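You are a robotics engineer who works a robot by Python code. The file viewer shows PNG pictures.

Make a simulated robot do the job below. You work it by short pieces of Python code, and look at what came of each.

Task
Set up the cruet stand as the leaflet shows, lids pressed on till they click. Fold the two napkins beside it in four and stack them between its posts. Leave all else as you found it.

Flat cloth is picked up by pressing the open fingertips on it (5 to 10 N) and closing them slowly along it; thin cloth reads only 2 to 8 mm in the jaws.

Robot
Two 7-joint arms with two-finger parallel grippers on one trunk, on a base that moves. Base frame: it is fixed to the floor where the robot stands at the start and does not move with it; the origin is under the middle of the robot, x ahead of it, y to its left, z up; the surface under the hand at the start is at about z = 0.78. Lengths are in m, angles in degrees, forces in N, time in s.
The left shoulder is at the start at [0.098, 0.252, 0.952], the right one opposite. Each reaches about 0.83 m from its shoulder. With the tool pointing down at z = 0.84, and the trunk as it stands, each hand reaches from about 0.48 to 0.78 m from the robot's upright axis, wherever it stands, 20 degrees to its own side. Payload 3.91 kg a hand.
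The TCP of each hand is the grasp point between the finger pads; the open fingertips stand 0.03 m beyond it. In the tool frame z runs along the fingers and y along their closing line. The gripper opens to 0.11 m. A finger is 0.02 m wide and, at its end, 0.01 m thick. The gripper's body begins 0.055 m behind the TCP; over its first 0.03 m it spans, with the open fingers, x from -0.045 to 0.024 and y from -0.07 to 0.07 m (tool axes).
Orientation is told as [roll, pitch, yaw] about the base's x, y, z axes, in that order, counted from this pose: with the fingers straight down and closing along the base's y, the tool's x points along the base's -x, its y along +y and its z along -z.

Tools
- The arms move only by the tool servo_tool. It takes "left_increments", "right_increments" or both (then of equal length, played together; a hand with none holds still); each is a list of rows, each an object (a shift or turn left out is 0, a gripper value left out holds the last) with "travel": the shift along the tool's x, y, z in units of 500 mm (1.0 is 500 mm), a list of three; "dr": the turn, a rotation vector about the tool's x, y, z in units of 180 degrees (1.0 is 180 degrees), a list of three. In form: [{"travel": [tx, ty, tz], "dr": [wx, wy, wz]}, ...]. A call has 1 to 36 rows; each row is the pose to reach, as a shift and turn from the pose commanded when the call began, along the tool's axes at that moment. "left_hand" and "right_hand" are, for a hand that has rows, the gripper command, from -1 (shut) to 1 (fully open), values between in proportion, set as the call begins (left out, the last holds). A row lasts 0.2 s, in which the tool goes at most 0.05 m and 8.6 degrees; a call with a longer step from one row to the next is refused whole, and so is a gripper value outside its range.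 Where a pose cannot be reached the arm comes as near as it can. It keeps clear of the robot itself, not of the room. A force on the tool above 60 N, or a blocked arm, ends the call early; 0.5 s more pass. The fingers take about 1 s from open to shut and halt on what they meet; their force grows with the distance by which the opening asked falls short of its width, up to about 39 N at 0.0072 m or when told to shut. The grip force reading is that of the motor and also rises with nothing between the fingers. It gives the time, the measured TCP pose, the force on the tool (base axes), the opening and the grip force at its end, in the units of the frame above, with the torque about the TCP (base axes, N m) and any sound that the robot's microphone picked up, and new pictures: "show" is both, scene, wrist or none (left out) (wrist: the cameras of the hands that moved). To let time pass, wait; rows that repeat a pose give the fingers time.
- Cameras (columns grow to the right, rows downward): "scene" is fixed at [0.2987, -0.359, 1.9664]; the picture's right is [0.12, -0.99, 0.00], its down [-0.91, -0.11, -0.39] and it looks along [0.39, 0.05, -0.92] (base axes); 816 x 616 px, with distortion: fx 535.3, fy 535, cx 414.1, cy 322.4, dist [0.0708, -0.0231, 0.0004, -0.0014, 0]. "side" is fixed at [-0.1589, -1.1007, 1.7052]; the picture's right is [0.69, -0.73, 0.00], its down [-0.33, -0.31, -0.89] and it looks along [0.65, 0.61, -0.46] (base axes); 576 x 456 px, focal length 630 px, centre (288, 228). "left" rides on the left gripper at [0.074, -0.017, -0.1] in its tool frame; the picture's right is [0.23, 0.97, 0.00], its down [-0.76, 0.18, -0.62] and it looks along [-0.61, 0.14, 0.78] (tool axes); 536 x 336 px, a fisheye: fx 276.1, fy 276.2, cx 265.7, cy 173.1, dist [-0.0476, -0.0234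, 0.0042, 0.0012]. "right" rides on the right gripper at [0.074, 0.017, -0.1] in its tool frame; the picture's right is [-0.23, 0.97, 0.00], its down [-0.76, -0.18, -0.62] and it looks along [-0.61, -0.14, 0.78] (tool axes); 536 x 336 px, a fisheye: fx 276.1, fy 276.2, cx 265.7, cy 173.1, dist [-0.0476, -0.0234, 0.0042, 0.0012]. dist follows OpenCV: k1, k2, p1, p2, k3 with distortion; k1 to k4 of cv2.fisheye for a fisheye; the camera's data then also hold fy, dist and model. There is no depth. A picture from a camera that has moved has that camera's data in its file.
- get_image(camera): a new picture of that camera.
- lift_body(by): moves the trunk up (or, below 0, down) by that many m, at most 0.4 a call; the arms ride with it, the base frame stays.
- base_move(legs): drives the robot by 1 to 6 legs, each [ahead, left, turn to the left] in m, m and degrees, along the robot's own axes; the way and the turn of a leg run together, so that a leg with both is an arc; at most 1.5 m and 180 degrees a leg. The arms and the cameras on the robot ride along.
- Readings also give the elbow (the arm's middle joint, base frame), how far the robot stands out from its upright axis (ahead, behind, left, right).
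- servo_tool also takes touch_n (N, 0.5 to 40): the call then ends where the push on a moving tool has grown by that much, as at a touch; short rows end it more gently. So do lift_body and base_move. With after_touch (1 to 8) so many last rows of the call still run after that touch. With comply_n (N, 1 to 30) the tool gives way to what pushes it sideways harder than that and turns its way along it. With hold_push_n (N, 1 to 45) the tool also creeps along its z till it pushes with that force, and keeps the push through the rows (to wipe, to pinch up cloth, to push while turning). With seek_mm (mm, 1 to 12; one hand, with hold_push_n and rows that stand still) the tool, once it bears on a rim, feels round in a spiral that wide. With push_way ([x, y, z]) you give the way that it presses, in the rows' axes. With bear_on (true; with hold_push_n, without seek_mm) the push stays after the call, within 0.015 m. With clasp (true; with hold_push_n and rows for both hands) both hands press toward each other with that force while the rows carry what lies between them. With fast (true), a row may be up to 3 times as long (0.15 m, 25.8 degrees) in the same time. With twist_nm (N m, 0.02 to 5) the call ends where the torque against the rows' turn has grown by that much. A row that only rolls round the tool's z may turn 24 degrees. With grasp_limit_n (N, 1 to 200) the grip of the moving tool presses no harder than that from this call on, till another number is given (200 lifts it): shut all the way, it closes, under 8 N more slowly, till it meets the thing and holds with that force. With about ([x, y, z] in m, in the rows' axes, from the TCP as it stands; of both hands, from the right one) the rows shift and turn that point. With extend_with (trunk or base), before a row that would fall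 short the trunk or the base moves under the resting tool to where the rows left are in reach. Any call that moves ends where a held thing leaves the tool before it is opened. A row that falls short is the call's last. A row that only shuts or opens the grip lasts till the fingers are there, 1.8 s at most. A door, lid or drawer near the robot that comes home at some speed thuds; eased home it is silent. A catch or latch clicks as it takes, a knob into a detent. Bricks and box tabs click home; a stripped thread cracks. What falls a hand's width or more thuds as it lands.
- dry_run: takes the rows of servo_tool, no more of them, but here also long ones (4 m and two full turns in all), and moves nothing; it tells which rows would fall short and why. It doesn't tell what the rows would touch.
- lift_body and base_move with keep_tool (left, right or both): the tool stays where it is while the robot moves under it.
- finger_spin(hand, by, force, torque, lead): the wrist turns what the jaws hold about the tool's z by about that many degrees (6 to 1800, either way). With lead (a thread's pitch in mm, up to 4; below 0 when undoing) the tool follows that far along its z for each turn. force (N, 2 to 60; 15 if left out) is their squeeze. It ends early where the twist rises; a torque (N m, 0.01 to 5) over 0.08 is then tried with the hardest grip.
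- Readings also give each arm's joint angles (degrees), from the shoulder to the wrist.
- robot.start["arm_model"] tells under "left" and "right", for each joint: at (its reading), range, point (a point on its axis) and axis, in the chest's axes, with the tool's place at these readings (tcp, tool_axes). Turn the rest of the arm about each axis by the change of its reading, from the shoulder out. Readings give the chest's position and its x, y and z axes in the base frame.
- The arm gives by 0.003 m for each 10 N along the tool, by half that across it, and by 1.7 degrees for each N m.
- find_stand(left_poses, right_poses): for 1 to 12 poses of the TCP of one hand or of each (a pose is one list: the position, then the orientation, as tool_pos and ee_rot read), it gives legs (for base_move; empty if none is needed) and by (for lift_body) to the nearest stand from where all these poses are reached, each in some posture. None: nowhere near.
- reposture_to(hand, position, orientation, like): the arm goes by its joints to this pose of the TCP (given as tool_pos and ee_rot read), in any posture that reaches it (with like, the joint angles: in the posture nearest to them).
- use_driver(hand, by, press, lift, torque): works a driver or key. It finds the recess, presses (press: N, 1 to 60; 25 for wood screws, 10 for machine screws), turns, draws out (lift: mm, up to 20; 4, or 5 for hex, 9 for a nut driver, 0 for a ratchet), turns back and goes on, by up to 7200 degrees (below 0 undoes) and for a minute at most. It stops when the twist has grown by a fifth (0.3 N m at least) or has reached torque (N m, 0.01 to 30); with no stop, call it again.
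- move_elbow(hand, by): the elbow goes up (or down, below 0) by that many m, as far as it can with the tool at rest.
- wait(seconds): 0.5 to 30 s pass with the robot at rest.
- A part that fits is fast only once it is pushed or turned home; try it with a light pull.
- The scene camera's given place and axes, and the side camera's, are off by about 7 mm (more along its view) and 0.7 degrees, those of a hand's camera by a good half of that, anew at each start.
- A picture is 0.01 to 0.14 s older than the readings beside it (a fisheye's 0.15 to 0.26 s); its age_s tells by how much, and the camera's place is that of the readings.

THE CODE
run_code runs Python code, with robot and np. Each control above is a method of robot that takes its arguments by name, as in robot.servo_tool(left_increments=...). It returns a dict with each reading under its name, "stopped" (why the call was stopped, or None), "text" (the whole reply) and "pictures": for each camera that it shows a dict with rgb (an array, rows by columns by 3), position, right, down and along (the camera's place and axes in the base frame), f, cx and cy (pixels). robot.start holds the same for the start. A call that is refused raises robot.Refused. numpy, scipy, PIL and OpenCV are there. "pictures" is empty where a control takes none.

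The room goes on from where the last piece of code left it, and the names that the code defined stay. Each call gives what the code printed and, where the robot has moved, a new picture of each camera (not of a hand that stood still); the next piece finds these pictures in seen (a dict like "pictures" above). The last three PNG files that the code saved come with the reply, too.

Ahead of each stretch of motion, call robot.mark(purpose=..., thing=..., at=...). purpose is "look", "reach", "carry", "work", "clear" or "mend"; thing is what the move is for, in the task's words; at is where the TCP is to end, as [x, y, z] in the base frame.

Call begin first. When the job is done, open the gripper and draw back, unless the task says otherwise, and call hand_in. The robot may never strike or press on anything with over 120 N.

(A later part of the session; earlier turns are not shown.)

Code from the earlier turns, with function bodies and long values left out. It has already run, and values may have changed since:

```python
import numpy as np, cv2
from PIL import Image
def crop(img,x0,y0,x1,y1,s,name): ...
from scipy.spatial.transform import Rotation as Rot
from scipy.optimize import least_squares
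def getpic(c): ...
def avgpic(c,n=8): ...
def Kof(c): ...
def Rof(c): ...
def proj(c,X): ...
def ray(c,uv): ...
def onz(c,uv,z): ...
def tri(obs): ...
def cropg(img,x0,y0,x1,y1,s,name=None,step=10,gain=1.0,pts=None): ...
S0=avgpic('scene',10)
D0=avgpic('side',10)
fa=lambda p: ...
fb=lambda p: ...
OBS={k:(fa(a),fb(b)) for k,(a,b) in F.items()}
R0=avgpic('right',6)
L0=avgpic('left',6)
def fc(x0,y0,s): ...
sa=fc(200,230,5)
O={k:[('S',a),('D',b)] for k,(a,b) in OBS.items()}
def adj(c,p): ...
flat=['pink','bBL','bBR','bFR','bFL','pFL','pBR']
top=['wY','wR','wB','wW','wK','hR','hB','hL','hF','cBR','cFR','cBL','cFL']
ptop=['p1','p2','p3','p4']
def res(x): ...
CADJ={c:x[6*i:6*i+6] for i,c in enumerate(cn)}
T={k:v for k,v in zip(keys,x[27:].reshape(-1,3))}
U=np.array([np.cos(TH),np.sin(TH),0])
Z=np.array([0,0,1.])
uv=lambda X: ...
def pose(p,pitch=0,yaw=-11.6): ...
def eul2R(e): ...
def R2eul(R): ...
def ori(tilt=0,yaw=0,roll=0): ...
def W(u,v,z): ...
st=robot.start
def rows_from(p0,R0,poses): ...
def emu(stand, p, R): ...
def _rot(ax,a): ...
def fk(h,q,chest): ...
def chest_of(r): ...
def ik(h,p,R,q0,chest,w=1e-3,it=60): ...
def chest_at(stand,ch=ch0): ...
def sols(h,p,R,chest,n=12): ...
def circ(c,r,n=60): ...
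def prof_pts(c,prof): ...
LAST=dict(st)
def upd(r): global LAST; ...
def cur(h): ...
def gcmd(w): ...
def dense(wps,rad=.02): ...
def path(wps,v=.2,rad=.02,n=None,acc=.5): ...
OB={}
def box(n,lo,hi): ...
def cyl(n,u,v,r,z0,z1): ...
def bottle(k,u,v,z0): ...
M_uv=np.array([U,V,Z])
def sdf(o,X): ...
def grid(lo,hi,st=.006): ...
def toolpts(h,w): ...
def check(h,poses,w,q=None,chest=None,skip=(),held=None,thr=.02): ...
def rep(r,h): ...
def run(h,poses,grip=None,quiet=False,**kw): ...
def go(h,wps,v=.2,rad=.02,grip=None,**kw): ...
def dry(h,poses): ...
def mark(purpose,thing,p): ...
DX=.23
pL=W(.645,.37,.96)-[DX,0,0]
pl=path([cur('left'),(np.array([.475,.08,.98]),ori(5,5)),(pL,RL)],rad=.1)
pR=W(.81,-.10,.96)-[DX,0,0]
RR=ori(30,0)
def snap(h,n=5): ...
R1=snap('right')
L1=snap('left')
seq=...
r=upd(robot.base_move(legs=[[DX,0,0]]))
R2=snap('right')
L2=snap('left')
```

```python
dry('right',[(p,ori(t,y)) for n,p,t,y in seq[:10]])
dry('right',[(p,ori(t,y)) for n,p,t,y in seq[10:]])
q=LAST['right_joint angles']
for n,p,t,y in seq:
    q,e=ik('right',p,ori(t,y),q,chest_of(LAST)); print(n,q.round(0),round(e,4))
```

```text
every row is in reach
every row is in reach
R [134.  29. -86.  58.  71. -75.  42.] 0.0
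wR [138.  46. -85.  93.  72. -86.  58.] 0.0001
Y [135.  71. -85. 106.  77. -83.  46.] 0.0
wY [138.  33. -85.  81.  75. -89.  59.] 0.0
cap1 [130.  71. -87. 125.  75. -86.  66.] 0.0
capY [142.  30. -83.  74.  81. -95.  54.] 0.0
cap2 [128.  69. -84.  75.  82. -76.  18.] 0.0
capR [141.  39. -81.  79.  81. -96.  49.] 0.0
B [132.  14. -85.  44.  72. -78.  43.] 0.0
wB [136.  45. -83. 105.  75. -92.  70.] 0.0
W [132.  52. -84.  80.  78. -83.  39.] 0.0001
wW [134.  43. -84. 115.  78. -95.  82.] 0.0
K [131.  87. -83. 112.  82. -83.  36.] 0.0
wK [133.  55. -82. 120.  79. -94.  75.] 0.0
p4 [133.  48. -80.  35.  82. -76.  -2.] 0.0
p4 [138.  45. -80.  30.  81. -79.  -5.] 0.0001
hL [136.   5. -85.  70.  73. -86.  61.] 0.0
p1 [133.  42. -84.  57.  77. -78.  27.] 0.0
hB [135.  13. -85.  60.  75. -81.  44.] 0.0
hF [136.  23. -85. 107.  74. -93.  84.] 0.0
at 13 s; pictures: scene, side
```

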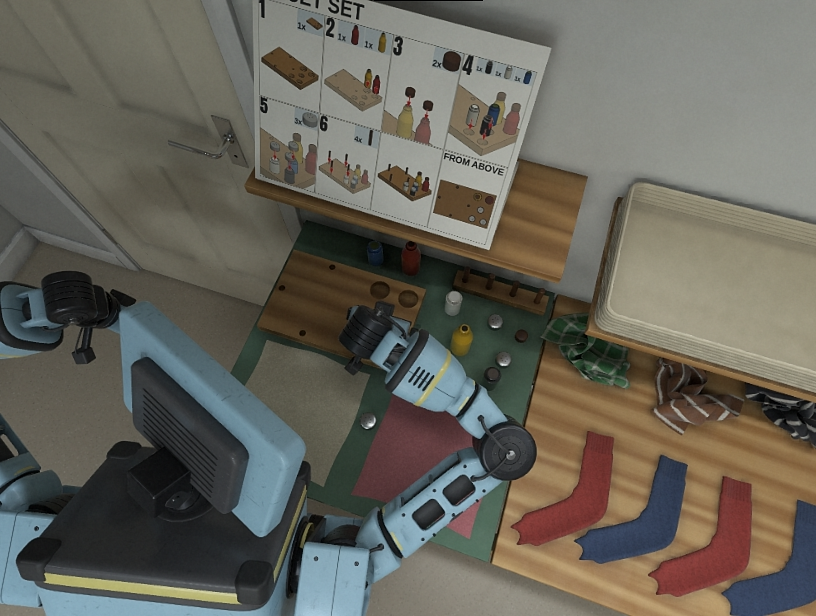

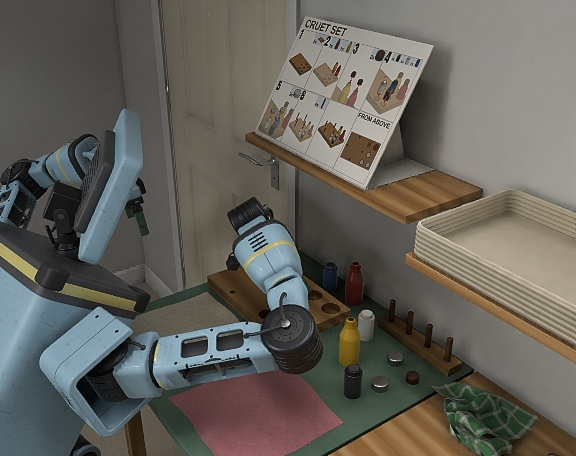

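```python
from scipy.ndimage import map_coordinates, gaussian_filter
def edges(pic,cam,X,Tn,rng_=3.,pol=0,thr=3.,chan=None,sig=.6):
    """X: 3D pts on an outline, Tn: 3D outward dirs. returns mask, edge px, image normals, strength"""
    key='_g%.2f'%sig
    if key not in pic: pic[key]=np.stack([gaussian_filter(pic['rgb'][...,i].astype(float),sig) for i in range(3)],-1)
    G=pic[key]; p=proj(cam,X); tg_=proj(cam,X+1e-4*Tn[1])-p; n=np.stack([tg_[:,1],-tg_[:,0]],1); n/=np.linalg.norm(n,axis=1,keepdims=True)+1e-12
    o=proj(cam,X+1e-4*Tn[0])-p; n*=np.sign((n*o).sum(1))[:,None]
    s=np.arange(-rng_-.5,rng_+.51,.25); Q=p[:,None]+s[None,:,None]*n[:,None]
    I=np.stack([map_coordinates(G[...,i],[Q[...,1],Q[...,0]],order=3,mode='nearest') for i in range(3)],-1)
    D=(I[:,4:]-I[:,:-4]); s2=s[2:-2]
    if chan is not None: g=D@np.array(chan,float)
    elif pol: g=pol*D.mean(-1)
    else: g=np.linalg.norm(D,axis=-1)/1.732
    k=g.argmax(1); ok=(k>0)&(k<len(s2)-1); k=np.clip(k,1,len(s2)-2); ii=np.arange(len(k))
    a,b,c=g[ii,k-1],g[ii,k],g[ii,k+1]; off=s2[k]+.25*.5*(a-c)/np.minimum(a-2*b+c,-1e-9)
    h,w=G.shape[:2]; ok&=(b>thr)&(p[:,0]>3)&(p[:,0]<w-4)&(p[:,1]>3)&(p[:,1]<h-4)
    return ok,p+off[:,None]*n,n,b
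def cdirs(a): 
    o=np.stack([np.cos(a),np.sin(a),0*a],1); return o,np.stack([-np.sin(a),np.cos(a),0*a],1)
MOUNT={'right':np.zeros(6),'left':np.zeros(6)}
NOM={}
for h,p in(('right',R2),('left',L2)):
    NOM[h]=(p['tR'].T@(p['position']-p['tp']),Rof(p)@p['tR']); print(NOM[h])
NOM={'right':(np.array([.074,.017,-.1]),None),'left':(np.array([.074,-.017,-.1]),None)}
for h,ps in(('right',(R1,R2)),('left',(L1,L2))):
    NOM[h]=(np.mean([p['tR'].T@(p['position']-p['tp']) for p in ps],0),Rot.from_matrix([Rof(p)@p['tR'] for p in ps]).mean().as_matrix())
def toolcam(h,m=None):
    m=MOUNT[h] if m is None else m; Rc=NOM[h][1]@Rot.from_rotvec(m[3:]).as_matrix().T
    return dict(position=NOM[h][0]+m[:3],right=Rc[0],down=Rc[1],along=Rc[2],f=276.1,fy=276.2,cx=265.7,cy=173.1,dist=R2['dist'],model='fisheye')
def toolpose(pic):
    h=pic['hand']; tR=Rof(pic).T@NOM[h][1]; tR=Rot.from_matrix(tR).as_matrix(); return pic['position']-tR@NOM[h][0],tR
def hcam(pic,d=None,m=None):
    tp,tR=toolpose(pic); c=toolcam(pic['hand'],m)
    if d is not None: tp=tp+d[:3]; tR=Rot.from_rotvec(d[3:]).as_matrix()@tR
    c['position']=tp+tR@c['position']
    for k in('right','down','along'): c[k]=tR@c[k]
    c['tp'],c['tR']=tp,tR
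    return c
R0['hand']='right'; L0['hand']='left'
BK=['wY','wR','wB','wW','wK','hR','hB','hL','hF']; RAD={k:(.024 if k in('wY','wR') else .02 if k[0]=='w' else .0072) for k in BK}
tipsT=lambda w:np.array([[.01,w/2,.03],[-.01,w/2,.03],[.01,-w/2,.03],[-.01,-w/2,.03]])
cropg(R2['rgb'],150,0,536,230,4,'a.png',gain=1.8,pts=[proj(hcam(R2),circ(T[k],RAD[k],40)) for k in BK]+[proj(toolcam('right'),tipsT(.1099))])
cropg(R1['rgb'],120,50,500,230,4,'b.png',gain=1.8,pts=[proj(hcam(R1),circ(T[k],RAD[k],40)) for k in BK]+[proj(toolcam('right'),tipsT(.1099))])
a=cropg(R0['rgb'],150,125,200,185,12,gain=1.8,step=5,pts=[proj(toolcam('right'),tipsT(.1099))]); b=cropg(R0['rgb'],345,85,395,145,12,gain=1.8,step=5,pts=[proj(toolcam('right'),tipsT(.1099))]); Image.fromarray(np.hstack([a,b])).save('c.png')
print(proj(toolcam('right'),tipsT(.1099)))
```

```text
(array([ 0.074 ,  0.0168, -0.1   ]), array([[-0.2259,  0.9741, -0.    ],
       [-0.7633, -0.1771, -0.6214],
       [-0.6054, -0.1403,  0.7835]]))
(array([ 0.0726, -0.0169, -0.0999]), array([[ 0.2287,  0.9735,  0.0004],
       [-0.7622,  0.1794, -0.6221],
       [-0.6056,  0.1419,  0.783 ]]))
[[363.0825 100.1404]
 [364.7385 131.7911]
 [169.516  139.7053]
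 [182.4151 166.588 ]]
at 13 s; pictures: a.png, b.png, c.png
```

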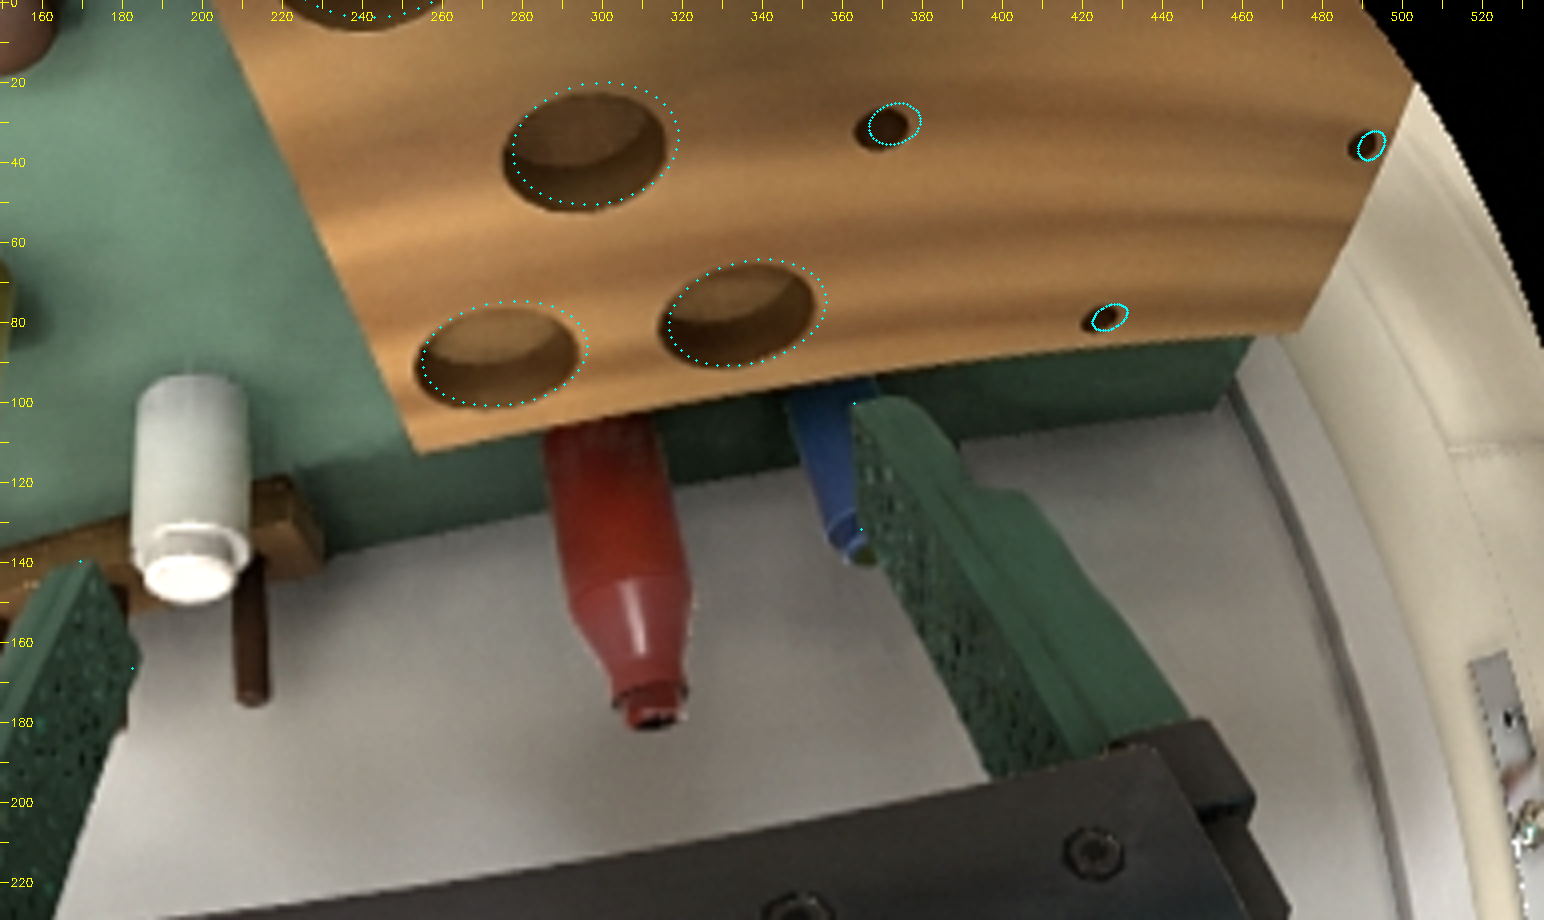

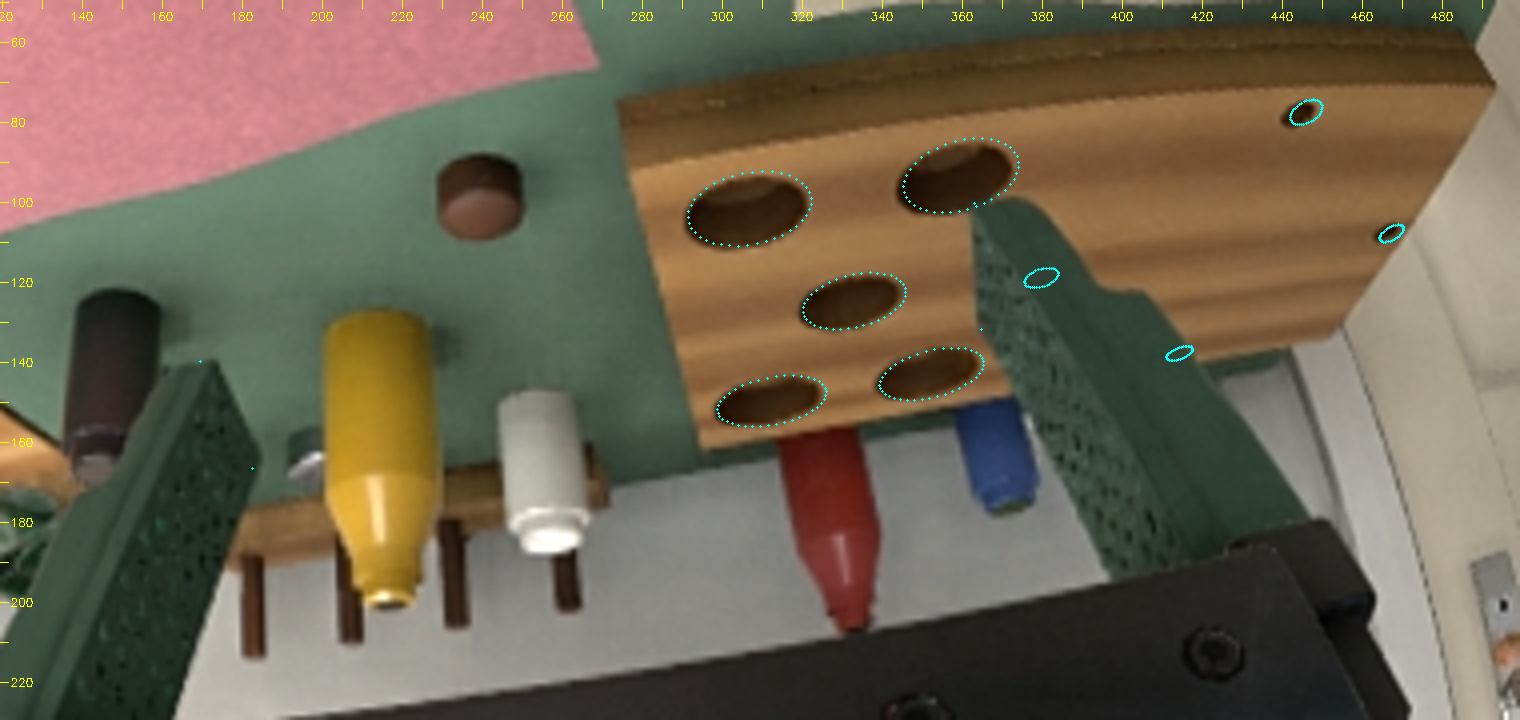

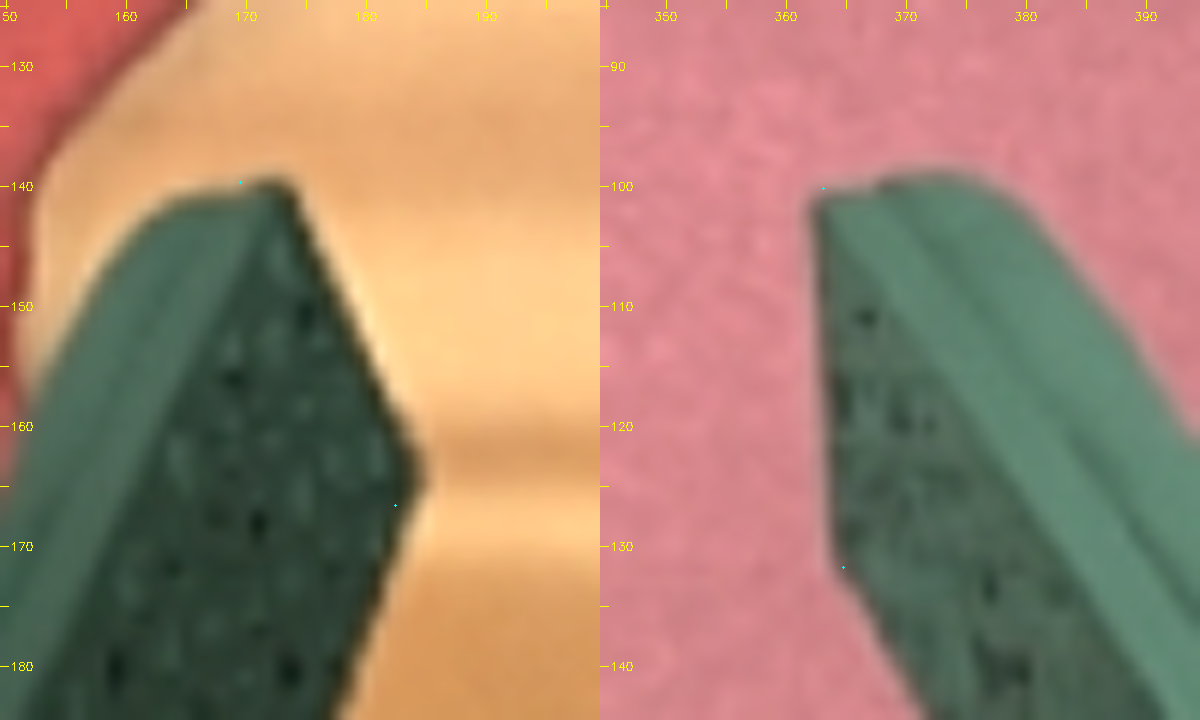

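```python
for h,p in(('right',robot.start['pictures']['right']),('left',robot.start['pictures']['left'])):
    s=1 if h=='right' else -1
    al=np.array([-.074,-.017*s,.0955]); 
NOM['left']=(NOM['left'][0],NOM['right'][1]*np.array([[-1,1,-1],[1,-1,1],[1,-1,1]]))
print(NOM['left'][1],Rof(L0)@eul2R(st['left_ee_rot']))
TIP={'right':[(.1099,np.array([[361.7,101.0],[363.9,131.3],[173.6,139.0],[185.2,164.3]]))]}
r1=fc(120,50,4); r2=fc(150,0,4)
VIEWS={'R0':R0,'R1':R1,'R2':R2}
vis={'S':BK,'D':[k for k in BK if k!='hF'],'R1':['wY','wR','wB','wK','hL','hF'],'R2':['wY','wR','wB','hR','hB','hL']}
PO={k:[('R0' if c=='R' else c,u) for c,u in O[k] if c!='L'] for k in ['cBR','cFR','cBL','cFL','pink','bBL','bBR','bFR','pFL','pBR','leafBR','p1','p2','p3','p4','Y','R','W']}
PO['cBR']+=[('R1',r1((702,450))),('R2',r2((419,454)))]; PO['cFR']+=[('R1',r1((633,171)))]; PO['cBL']+=[('R1',r1((1332,337))),('R2',r2((1301,330)))]; PO['cFL']+=[('R1',r1((1496,85)))]
PO['pink']+=[('R1',r1((600,68)))]; PO['Y']+=[('R1',r1((389,602)))]; PO['R']+=[('R2',r2((656,719)))]; PO['W']+=[('R1',r1((551,539))),('R2',r2((189,580)))]
PO['p1']+=[('R1',r1((569,608))),('R2',r2((253,698)))]; PO['p2']+=[('R1',r1((457,625)))]; PO['p3']+=[('R1',r1((351,640)))]; PO['p4']+=[('R1',r1((254,655)))]
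pk=list(PO); vn=list(VIEWS)
def unpack(x):
    d={}; d['S']=adj(S0,x[0:6]); d['D']=adj(D0,x[6:12]); m=x[12:18]; i=18
    for v in vn: d[v]=hcam(VIEWS[v],x[i:i+6],m); i+=6
    zt,zb,zp=x[i:i+3]; rr=x[i+3:i+6]; hw=x[i+6]; i+=7
    B={k:np.r_[x[i+2*j:i+2*j+2],zb] for j,k in enumerate(BK)}; i+=2*len(BK)
    X={k:x[i+3*j:i+3*j+3] for j,k in enumerate(pk)}
    return d,m,zt,zb,zp,{k:(rr[0] if k in('wY','wR') else rr[1] if k[0]=='w' else rr[2]) for k in BK},hw,B,X
x=np.r_[CADJ['S'],CADJ['D'],np.zeros(6),np.zeros(18),.7755,.8061,.853,.024,.02,.007,.0095,np.array([T[k][:2] for k in BK]).ravel(),np.array([T[k] for k in pk]).ravel()]
PIC={'S':S0,'D':D0,**VIEWS}
ang=lambda n:np.linspace(0,2*np.pi,n,endpoint=False)
def resB(x,E):
    d,m,zt,zb,zp,RA,hw,B,X=unpack(x); r=[]
    for j in(0,6): r+=[x[j:j+3]/.005,x[j+3:j+6]/np.radians(.5)]
    r+=[m[:3]/.003,m[3:]/np.radians(.35)]
    for j in range(len(vn)): r+=[x[18+6*j:21+6*j]/.002,x[21+6*j:24+6*j]/np.radians(.25)]
    r+=[(x[24:27]-x[30:33])/.0007,(x[27:30]-x[33:36])/np.radians(.1)]
    for w,o in TIP['right']: r.append(((proj(toolcam('right',m),tipsT(w)*[hw/.01,1,1])-o)/.7).ravel())
    for k in pk:
        for c,u in PO[k]: r.append((proj(d[c],X[k])[0]-u)/.5)
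        if k in flat: r.append([(X[k][2]-zt)/.0007])
        if k in top: r.append([(X[k][2]-zb)/.0003])
        if k in ptop: r.append([(X[k][2]-zp)/.0003])
    for c,k,o,e,n in E: r.append(((proj(d[c],B[k]+RA[k]*o)-e)*n).sum(1)/.4)
    return np.concatenate(r)
E=[]
for it in range(4):
    x=least_squares(resB,x,args=(E,),x_scale=1e-3,loss='soft_l1').x if it else x
    d,m,zt,zb,zp,RA,hw,B,X=unpack(x); E=[]
    for c in vis:
        for k in vis[c]:
            o,t=cdirs(ang(24 if k[0]=='w' else 10)); ok,e,n,b=edges(PIC[c],d[c],B[k]+RA[k]*o,(o,t),rng_=4 if it==0 and c[0]=='R' else 1.5,pol=1,thr=2)
            E.append((c,k,o[ok],e[ok],n[ok]))
s_=least_squares(resB,x,args=(E,),x_scale=1e-3,loss='soft_l1'); x=s_.x
d,m,zt,zb,zp,RA,hw,B,X=unpack(x)
print('cost',s_.cost,'mount',m[:3],np.degrees(m[3:]),'z',zt,zb,zp,'hw',hw,RA)
for j,v in enumerate(vn): print(v,M_uv@x[18+6*j:21+6*j],np.degrees(M_uv@x[21+6*j:24+6*j]))
for k in BK: print(k,uv(B[k]))
for k in pk: print(k,uv(X[k]),[np.round(proj(d[c],X[k])[0]-u,1) for c,u in PO[k]])
print(proj(toolcam('right',m),tipsT(.1099)*[hw/.01,1,1])-TIP['right'][0][1])
for c in vis: print(c,[(k,round(float(np.std(((proj(d[c],B[k]+RA[k]*o)-e)*n).sum(1))),2),round(float(np.mean(((proj(d[c],B[k]+RA[k]*o)-e)*n).sum(1))),2)) for cc,k,o,e,n in E if cc==c])
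```

```text
[[ 0.226   0.9741 -0.0003]
 [-0.7628  0.1768 -0.6219]
 [-0.6058  0.1408  0.7831]] [[ 0.2283  0.9736 -0.0007]
 [-0.7624  0.1783 -0.6222]
 [-0.6056  0.1426  0.7828]]
cost 54.77895044240438 mount [ 0.0027 -0.0003 -0.0035] [ 0.0224 -0.3183  0.0293] z 0.7791600312517658 0.8091122173435092 0.8562956511961649 hw 0.009726614690731682 {'wY': np.float64(0.02393287677063157), 'wR': np.float64(0.02393287677063157), 'wB': np.float64(0.019927772150312353), 'wW': np.float64(0.019927772150312353), 'wK': np.float64(0.019927772150312353), 'hR': np.float64(0.007311009951460587), 'hB': np.float64(0.007311009951460587), 'hL': np.float64(0.007311009951460587), 'hF': np.float64(0.007311009951460587)}
R0 [0.0007 0.0001 0.0013] [ 0.0398 -0.2379  0.2143]
R1 [-0.0006 -0.0001 -0.0003] [ 0.1797  0.0321 -0.1556]
R2 [-0.0006  0.0003 -0.0001] [ 0.2276  0.017  -0.1495]
wY [ 0.9019 -0.0408  0.8091]
wR [ 0.9014 -0.1128  0.8091]
wB [ 0.8276 -0.0775  0.8091]
wW [ 0.7576 -0.0423  0.8091]
wK [ 0.7572 -0.1124  0.8091]
hR [ 0.8319 -0.0014  0.8091]
hB [0.9244 0.0904 0.8091]
hL [0.8327 0.1832 0.8091]
hF [0.7403 0.0913 0.8091]
cBR [ 0.9394 -0.1455  0.8091] [array([-0.1, -0.3]), array([-0. ,  0.3]), array([ 0.2, -0. ]), array([-0.2,  0. ])]
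cFR [ 0.7237 -0.1444  0.8091] [array([-0.6, -0.6]), array([-0.4, -0.1]), array([-0.5,  0.1])]
cBL [0.9393 0.1994 0.8091] [array([-0.3,  0.2]), array([-0.3, -0. ]), array([-0.1,  0.2]), array([-0.2,  0.2])]
cFL [0.724  0.1974 0.8091] [array([-0.1,  0.2]), array([0.2, 0. ]), array([-0.1,  0.2])]
pink [ 0.7069 -0.1468  0.7796] [array([ 0.1, -0.1]), array([0.4, 0.1]), array([-0. ,  0.1]), array([ 0.1, -0.5])]
bBL [0.708  0.1743 0.7792] [array([ 0. , -0.1]), array([-0. , -0.1])]
bBR [ 0.7034 -0.0866  0.779 ] [array([0.2, 0.2]), array([-0.1, -0.5])]
bFR [ 0.4406 -0.0789  0.7792] [array([-0.1,  0.2]), array([0.4, 0.1]), array([ 0.1, -0. ])]
pFL [ 0.4437 -0.1392  0.7791] [array([ 0. , -0.1]), array([-0.1, -0.2]), array([-0.2, -0.1])]
pBR [ 0.7007 -0.4072  0.779 ] [array([0.1, 0.2]), array([-0.1, -0.1]), array([0.1, 0.2])]
leafBR [ 0.8481 -0.2719  1.2018] [array([ 0., -0.]), array([-0.,  0.])]
p1 [ 0.9988 -0.2274  0.8563] [array([0.1, 0.2]), array([0.2, 0.2]), array([ 0.2, -0.1]), array([0.1, 0. ])]
p2 [ 0.9988 -0.2874  0.8563] [array([-0.1,  0.2]), array([0.2, 0.2]), array([0.2, 0.1])]
p3 [ 0.9981 -0.3474  0.8562] [array([0.4, 0.3]), array([-0.1, -0.1]), array([0.3, 0.3])]
p4 [ 0.9981 -0.407   0.8563] [array([0.2, 0.1]), array([-0.1,  0.1]), array([0.3, 0.1])]
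Y [ 0.834  -0.2643  0.8914] [array([-0.1,  0.1]), array([0.1, 0.4]), array([0.2, 0.2])]
R [ 1.0007 -0.0865  0.8909] [array([-0.1,  0.1]), array([0.1, 0.5]), array([0.1, 0.2])]
W [ 0.9239 -0.2186  0.846 ] [array([0. , 0.2]), array([0.1, 0.2]), array([0. , 0.5]), array([ 0.1, -0.1])]
[[ 0.2084 -0.1574]
 [-0.3824 -0.5992]
 [-0.1792  0.2383]
 [ 0.3504  0.4412]]
S [('wY', 0.08, -0.04), ('wR', 0.09, -0.02), ('wB', 0.09, -0.05), ('wW', 0.12, -0.04), ('wK', 0.11, -0.06), ('hR', 0.07, 0.02), ('hB', 0.11, 0.01), ('hL', 0.11, -0.02), ('hF', 0.08, -0.08)]
D [('wY', 0.12, 0.01), ('wR', 0.14, 0.04), ('wB', 0.12, 0.09), ('wW', 0.12, 0.09), ('wK', 0.12, 0.11), ('hR', 0.1, 0.11), ('hB', 0.1, 0.19), ('hL', 0.12, 0.07)]
R1 [('wY', 0.31, 0.07), ('wR', 0.28, 0.24), ('wB', 0.14, 0.15), ('wK', 0.13, -0.02), ('hL', 0.1, 0.08), ('hF', 0.1, 0.03)]
R2 [('wY', 0.14, -0.03), ('wR', 0.18, -0.07), ('wB', 0.16, -0.09), ('hR', 0.11, -0.11), ('hB', 0.12, 0.02), ('hL', 0.11, -0.03)]
at 13 s; pictures: none, as the robot has not moved
```

```python
MOUNT['right']=m.copy(); CS,CD=d['S'],d['D']; XB=x.copy(); BW={k:v.copy() for k,v in B.items()}; BR=dict(RA); ZT,ZB=zt,zb; XP=dict(X)
DEL={'right':x[30:36].copy(),'left':np.zeros(6)}
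for k in('B','K','cap1','cap2','lidA','lidB'): XP[k]=tri([(CS,OBS[k][0]),(CD,OBS[k][1])])[0]; print(k,uv(XP[k]))
XP['lidC']=onz(CS,sa((841,950)),ZT+.016); print('lidC',uv(XP['lidC']))
def outline(cam,c,spec,ax=None):
    """spec items: ('side',r,z0,z1,n,which) ('arc',r,z,a0,a1,n) angles in deg from the direction to the camera. returns X,out,tan"""
    Rm=np.eye(3) if ax is None else Rot.from_rotvec([ax[0],ax[1],0]).as_matrix()
    cp=Rm.T@(cam['position']-c); ph=np.arctan2(cp[1],cp[0]); dist=np.hypot(cp[0],cp[1]); Xs,Os,Ts=[],[],[]
    for s in spec:
        if s[0]=='side':
            _,r,z0,z1,n,wh=s
            for sg in wh:
                a=np.full(n,ph+sg*np.arccos(r/dist)); o,_t=cdirs(a); Xs.append(r*o+np.outer(np.linspace(z0,z1,n),Z)); Os.append(o); Ts.append(np.tile(Z,(n,1)))
        else:
            _,r,z,a0,a1,n=s; o,t=cdirs(ph+np.radians(np.linspace(a0,a1,n))); Xs.append(r*o+z*Z); Os.append(o); Ts.append(t)
    return np.vstack(Xs)@Rm.T+c,np.vstack(Os)@Rm.T,np.vstack(Ts)@Rm.T
def fingermask(h,w,grow=3):
    mk=np.zeros((336,536),np.uint8); c=toolcam(h)
    for s in(1,-1):
        for lo,hi in(([-.01,w/2,0],[.01,w/2+.011,.03]),([-.01,w/2,-.055],[.01,w/2+.017,.005])):
            p=proj(c,grid(lo,hi,.01)*[1,s,1]); cv2.fillConvexPoly(mk,cv2.convexHull(p.round().astype(np.int32)),1)
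    e=proj(c,np.array([[.025,y,-.054] for y in np.linspace(-.075,.075,20)])); poly=np.vstack([e,[[536,260],[536,336],[0,336],[0,260]]]); cv2.fillPoly(mk,[poly.round().astype(np.int32)],1)
    return cv2.dilate(mk,np.ones((2*grow+1,2*grow+1),np.uint8)) if grow else mk
def inmask(mk,p):
    q=np.clip(p.round().astype(int),0,[mk.shape[1]-1,mk.shape[0]-1]); return mk[q[:,1],q[:,0]]>0
def fitobj(views,c0,specf,p0=(),sig=(.003,.003,.003),psig=(),tilt=0,rngs=(4,2,1.5),thr=3,show=None,verbose=True,**ek):
    """views: [(pic,cam,mask)], specf(p,i)->spec"""
    xx=np.r_[c0,0,0,p0]; xi=xx.copy(); sg=np.r_[sig,[max(tilt,1e-5)]*2,psig]
    for rg in rngs:
        EE=[]
        for i,(pic,cam,mk) in enumerate(views):
            X,o,t=outline(cam,xx[:3],specf(xx[5:],i),xx[3:5]); ok,e,n,b=edges(pic,cam,X,(o,t),rng_=rg,thr=thr,**ek)
            if mk is not None: ok&=~inmask(mk,e)
            EE.append((ok,e,n))
        def f(y):
            r=[(y-xi)/sg]
            for i,((pic,cam,mk),(ok,e,n)) in enumerate(zip(views,EE)):
                r.append((((proj(cam,outline(cam,y[:3],specf(y[5:],i),y[3:5])[0])-e)*n).sum(1))[ok]/.35)
            return np.concatenate(r)
        s=least_squares(f,xx,x_scale=1e-3,loss='cauchy'); xx=s.x
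    rr=f(xx)[len(xx):]*.35; sd=np.sqrt(np.diag(np.linalg.pinv(s.jac.T@s.jac)))
    if verbose: print('  fit uvz',uv(xx[:3]),'tilt',np.degrees(M_uv[:2,:2]@xx[3:5]).round(1),'p',xx[5:],'n',len(rr),'med',np.median(np.abs(rr)).round(2),'sd mm',(sd[:3]*1e3).round(2))
    if show:
        ims=[]
        for i,((pic,cam,mk),(ok,e,n)) in enumerate(zip(views,EE)):
            p=proj(cam,outline(cam,xx[:3],specf(xx[5:],i),xx[3:5])[0]); cen=(p.max(0)+p.min(0))/2; hs=int(max(p.max(0)-p.min(0))/2+14); H,Wd=pic['rgb'].shape[:2]
            x0=int(np.clip(cen[0]-hs,0,Wd-2*hs)); y0=int(np.clip(cen[1]-hs,0,H-2*hs)); sc_=700/(2*hs)
            im=cropg(pic['rgb'],x0,y0,x0+2*hs,y0+2*hs,sc_,gain=1.8,pts=[p])
            for u_,v_ in e[ok]: cv2.circle(im,(int(round((u_-x0+.5)*sc_)),int(round((v_-y0+.5)*sc_))),1,(255,0,255),-1)
            ims.append(cv2.resize(im,(700,700)))
        Image.fromarray(np.hstack(ims)).save(show)
    return xx
c1=hcam(R1,x[24:30]); c2=hcam(R2,x[30:36]); fm=fingermask('right',.11)
bs=lambda p,i:[('side',p[0],.008,.062,12,(1,-1)),('arc',p[0],0,-70,70,12)]
xY=fitobj([(R1,c1,fm),(R2,c2,fm)],np.r_[XP['Y'][:2],ZT],bs,p0=[.0225],psig=[.001],sig=(.003,.003,.001),show='a.png')
xW=fitobj([(R1,c1,fm),(R2,c2,fm)],np.r_[XP['W'][:2],ZT],lambda p,i:[('side',p[0],.006,.05,12,(1,-1)),('arc',p[0],0,-70,70,12)],p0=[.0185],psig=[.001],sig=(.003,.003,.001),show='b.png')
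xR=fitobj([(R1,c1,fm),(R2,c2,fm),(D0,CD,None),(S0,CS,None)],np.r_[XP['R'][:2],ZT],lambda p,i:[('side',xY[5],.03,.064,12,(1,-1))],sig=(.002,.002,.0001))
print(fitobj([(R2,c2,fm)],BW['wR']-[0,0,.018],lambda p,i:[('arc',.024,0,135,225,14)],sig=(.0001,.0001,.005)))
print(fitobj([(R2,c2,fm)],BW['wB']-[0,0,.018],lambda p,i:[('arc',.02,0,125,235,14)],sig=(.0001,.0001,.005)))
```

```text
B [0.9951 0.0046 0.8465]
K [ 0.7708 -0.351   0.8459]
cap1 [ 0.751  -0.1965  0.7944]
cap2 [ 0.9042 -0.3939  0.793 ]
lidA [ 0.9195 -0.3256  0.7936]
lidB [ 0.8327 -0.3685  0.795 ]
lidC [ 0.5994 -0.1206  0.7952]
  fit uvz [ 0.8344 -0.2644  0.7782] tilt [ 0. -0.] p [0.022] n 69 med 0.12 sd mm [0.29 0.31 0.4 ]
  fit uvz [ 0.9244 -0.2186  0.7793] tilt [ 0. -0.] p [0.0189] n 72 med 0.15 sd mm [0.6  0.38 0.48]
  fit uvz [ 0.9977 -0.0872  0.7792] tilt [-0. -0.] p [] n 90 med 0.18 sd mm [0.42 0.11 0.1 ]
  fit uvz [ 0.9014 -0.1128  0.7898] tilt [-0. -0.] p [] n 14 med 0.09 sd mm [0.1  0.1  0.21]
[ 0.8603 -0.2917  0.7898 -0.     -0.    ]
  fit uvz [ 0.8276 -0.0775  0.7901] tilt [ 0. -0.] p [] n 14 med 0.12 sd mm [0.1  0.1  0.24]
[ 0.7951 -0.2423  0.7901  0.     -0.    ]
at 13 s; pictures: a.png, b.png
```

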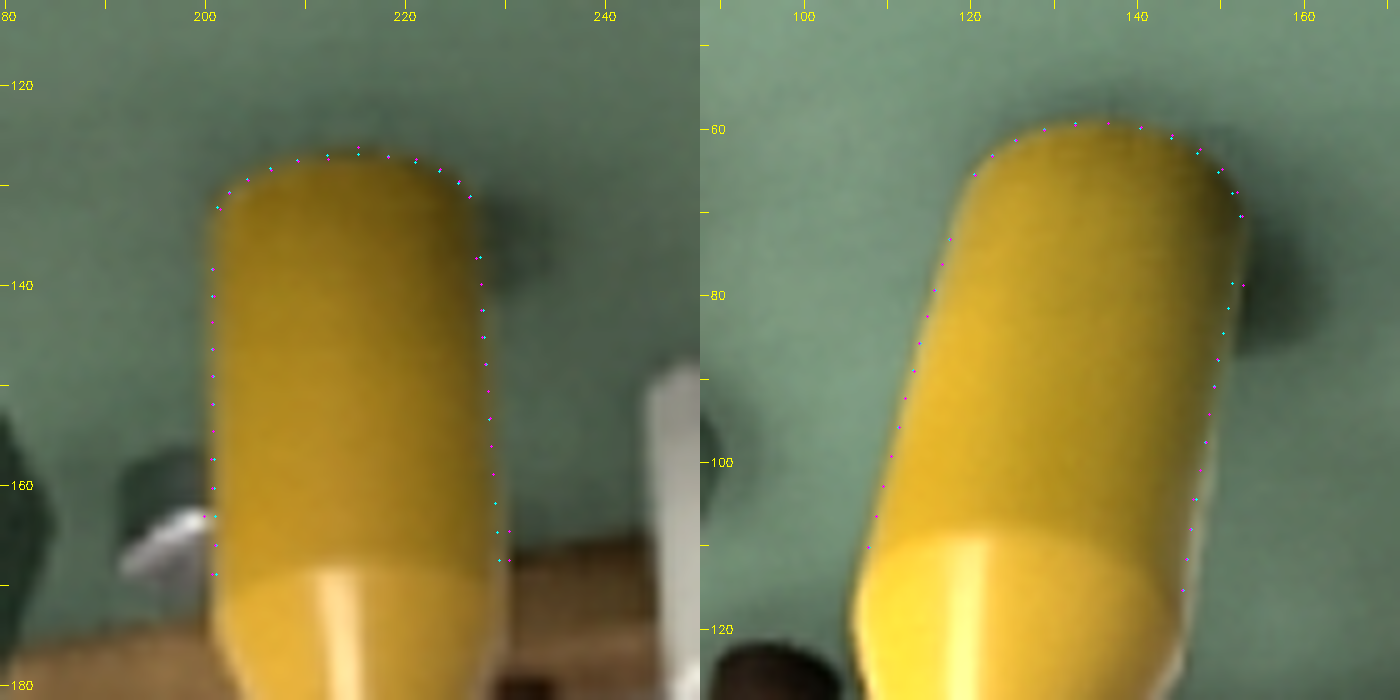

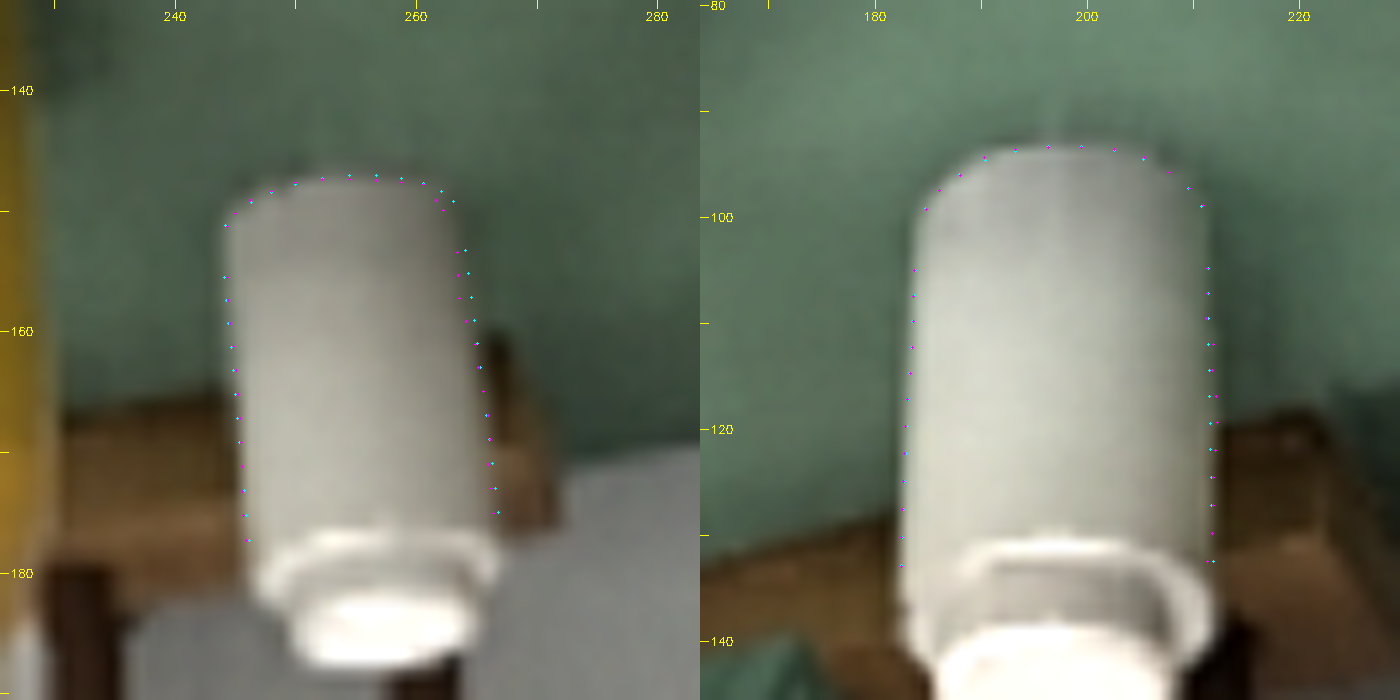

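```python
OB.clear()
box('table',[.409,-1.6,.74],[1.05,.214,ZT]); box('wall',[1.046,-2,0],[1.3,2,2]); box('shelf',[.836,-.397,1.179],[1.05,.166,1.5]); box('trayshelf',[.775,-1.3,1.148],[1.05,-.457,1.26])
box('board',[.7237,-.1455,ZT],[.9394,.199,ZB]); box('rack',[.978,-.432,ZT],[1.02,-.203,.799]); box('cloth',[.87,-.65,ZT],[1.04,-.432,.825])
def bottle(k,u,v,z0): cyl(k,u,v,.023,z0,z0+.08); cyl(k+'n',u,v,.015,z0,z0+.118)
XP['Y']=np.r_[xY[:2],XP['Y'][2]]; XP['W']=np.r_[xW[:2],XP['W'][2]]; XP['R']=W(1.000,-.087,.891)
for k in 'YR': bottle(k,*uv(XP[k])[:2],ZT)
for k in 'BWK': cyl(k,*uv(XP[k])[:2],.019,ZT,ZT+.068)
for k in('cap1','cap2'): cyl(k,*uv(XP[k])[:2],.0145,ZT,ZT+.016)
for k in('lidA','lidB','lidC'): cyl(k,*uv(XP[k])[:2],.0185,ZT,ZT+.016)
for k in ptop: cyl(k,*uv(XP[k])[:2],.0065,ZT,.857)
def told(h,p,R,dl=None):
    dl=DEL[h] if dl is None else dl
    return p-dl[:3],Rot.from_rotvec(-dl[3:]).as_matrix()@R
def gpose(h,X,R,zt=.015,xt=0): return told(h,np.array(X)-R@np.array([xt,0,zt]),R)
Rg=ori(30,0); g=gpose('right',np.r_[XP['R'][:2],ZT+.055],Rg)
pl=path([cur('right'),(g[0]-.06*U+.055*Z,g[1]),g],v=.18,rad=.05); check('right',pl,.072,skip=('R',)); 
mark('reach','red bottle',g[0]); r=run('right',pl,gcmd(.072))
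Ra=snap('right')
```

```text
check n=9 ikerr 0.0000 q [133.  30. -87.  62.  70. -74.  44.] | body-Rn 0.009@8, fing-B 0.019@8
right t 15.0 stop None uvz [ 0.9928 -0.0871  0.8473] rpy [ -0.1 -30.1   0. ] F [-0.9 -0.3 -0.4] Tq [ 0.04 -0.14  0.02] w 0.0719 g 0.0 q [131.4, 30.5, -85.4, 61.7, 68.8, -74.8, 44.3] el [ 0.653 -0.271  0.975]
    {"right joints allow a turn about the tool's z of": [130.0, -210.0], 'stops so far': 1}
at 15 s; pictures: scene, right, side
```

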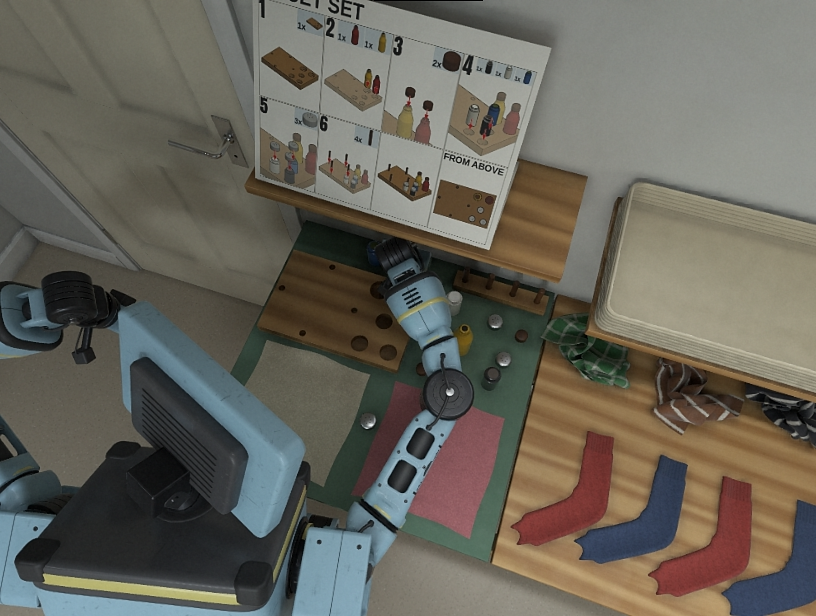

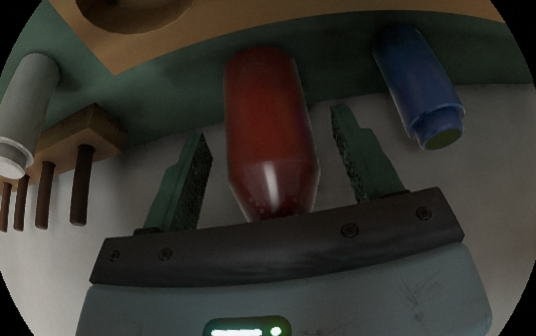

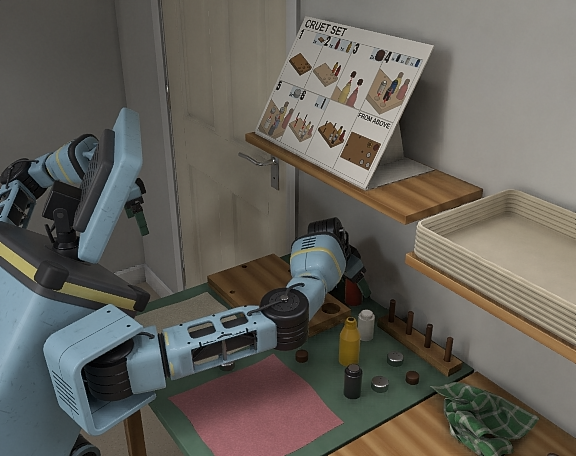

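```python
BC={k:XP[k].copy() for k in('cFR','cBR','cBL','cFL')}
for k in BC: BC[k][2]=ZB
def boardfeat(names):
    Xs,Os,Ts,ID=[],[],[],[]
    for k in names:
        if k in BW: o,t=cdirs(ang(30 if k[0]=='w' else 14)); X=BW[k]+BR[k]*o
        else:
            a,b={'back':('cBR','cBL'),'right':('cFR','cBR'),'left':('cBL','cFL'),'front':('cFL','cFR')}[k]; n=30
            X=BC[a]+np.outer(np.linspace(.03,.97,n),BC[b]-BC[a]); t=np.tile((BC[b]-BC[a])/np.linalg.norm(BC[b]-BC[a]),(n,1)); o=np.cross(Z,t)  # inward
        Xs.append(X);Os.append(o);Ts.append(t);ID+=[k]*len(X)
    return np.vstack(Xs),np.vstack(Os),np.vstack(Ts),np.array(ID)
def cylmask(cam,cyls,grow=2):
    mk=np.zeros((336,536),np.uint8)
    for c,r,hh in cyls:
        X=np.vstack([circ(c,r,24),circ(np.array(c)+hh*Z,r,24)]); 
        if (((X-cam['position'])@cam['along'])<=0).any(): continue
        cv2.fillConvexPoly(mk,cv2.convexHull(proj(cam,X).round().astype(np.int32)),1)
    return cv2.dilate(mk,np.ones((2*grow+1,2*grow+1),np.uint8))
def obmask(cam,skip=()):
    return cylmask(cam,[(W(o[1],o[2],o[4]),o[3],o[5]-o[4]) for n,o in OB.items() if o[0]=='c' and n not in skip])
def locate(pic,w,names=None,extra=None,skip=(),show=None,rngs=(4,2,1.2),sp=.002,sr=.15,store=True):
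    h=pic['hand']; d0=DEL[h].copy(); dl=d0.copy(); X,o,t,ID=boardfeat(names or BK+['back','right','left'])
    for rg in rngs:
        cam=hcam(pic,dl); mk=fingermask(h,w)|obmask(cam,skip)
        if extra is not None: mk|=cylmask(cam,extra(cam),3)
        ok,e,n,b=edges(pic,cam,X,(o,t),rng_=rg,thr=2.5,chan=[.7,.3,0]); ok&=~inmask(mk,e)&(np.hypot(e[:,0]-265.7,e[:,1]-173.1)<262)&((X-cam['position'])@cam['along']>0)
        wt=np.where(np.isin(ID,BK),.3,.6)
        f=lambda y:np.r_[(y[:3]-d0[:3])/sp,(y[3:]-d0[3:])/np.radians(sr),((((proj(hcam(pic,y),X)-e)*n).sum(1))/wt)[ok]]
        s=least_squares(f,dl,x_scale=1e-3,loss='cauchy'); dl=s.x
    cam=hcam(pic,dl); rr=((proj(cam,X)-e)*n).sum(1); sd=np.sqrt(np.diag(np.linalg.pinv(s.jac.T@s.jac)))
    print(' locate d mm',(M_uv@dl[:3]*1e3).round(2),'deg',np.degrees(M_uv@dl[3:]).round(2),'sd',(sd[:3]*1e3).round(2),{k:(int((ok&(ID==k)).sum()),round(float(np.median(np.abs(rr[ok&(ID==k)]))),2)) for k in dict.fromkeys(ID.tolist()) if (ok&(ID==k)).any()})
    if store: DEL[h]=dl
    pic['dl']=dl; pic['cam']=cam; pic['w']=w
    if show:
        im=cropg(pic['rgb'],0,0,536,260,2.8,gain=2,step=20,pts=[proj(cam,X[(X-cam['position'])@cam['along']>0])])
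        for u_,v_ in e[ok]: cv2.circle(im,(int(round((u_+.5)*2.8)),int(round((v_+.5)*2.8))),1,(255,0,255),-1)
        Image.fromarray(im).save(show)
    return cam
cam=locate(Ra,.072,show='a.png')
bspec=lambda p,i:[('side',.023,.006,.064,16,(1,-1)),('arc',.023,0.0005,-75,75,20)]
xr=fitobj([(Ra,cam,fingermask('right',.072))],np.r_[XP['R'][:2],ZT],bspec,sig=(.003,.003,.0005),show='b.png',thr=1.5)
print('in tool',cam['tR'].T@(xr[:3]+.055*Z-cam['tp']))
```

```text
locate d mm [-2.06 -0.41 -1.26] deg [ 0.19 -0.03 -0.08] sd [0.31 0.6  0.62] {'wR': (12, 0.16), 'back': (15, 0.13), 'right': (6, 0.07)}
  fit uvz [ 0.9994 -0.0864  0.7792] tilt [-0.  0.] p [] n 46 med 0.2 sd mm [0.27 0.09 0.33]
in tool [-0.0014  0.0012  0.0146]
at 15 s; pictures: a.png, b.png
```

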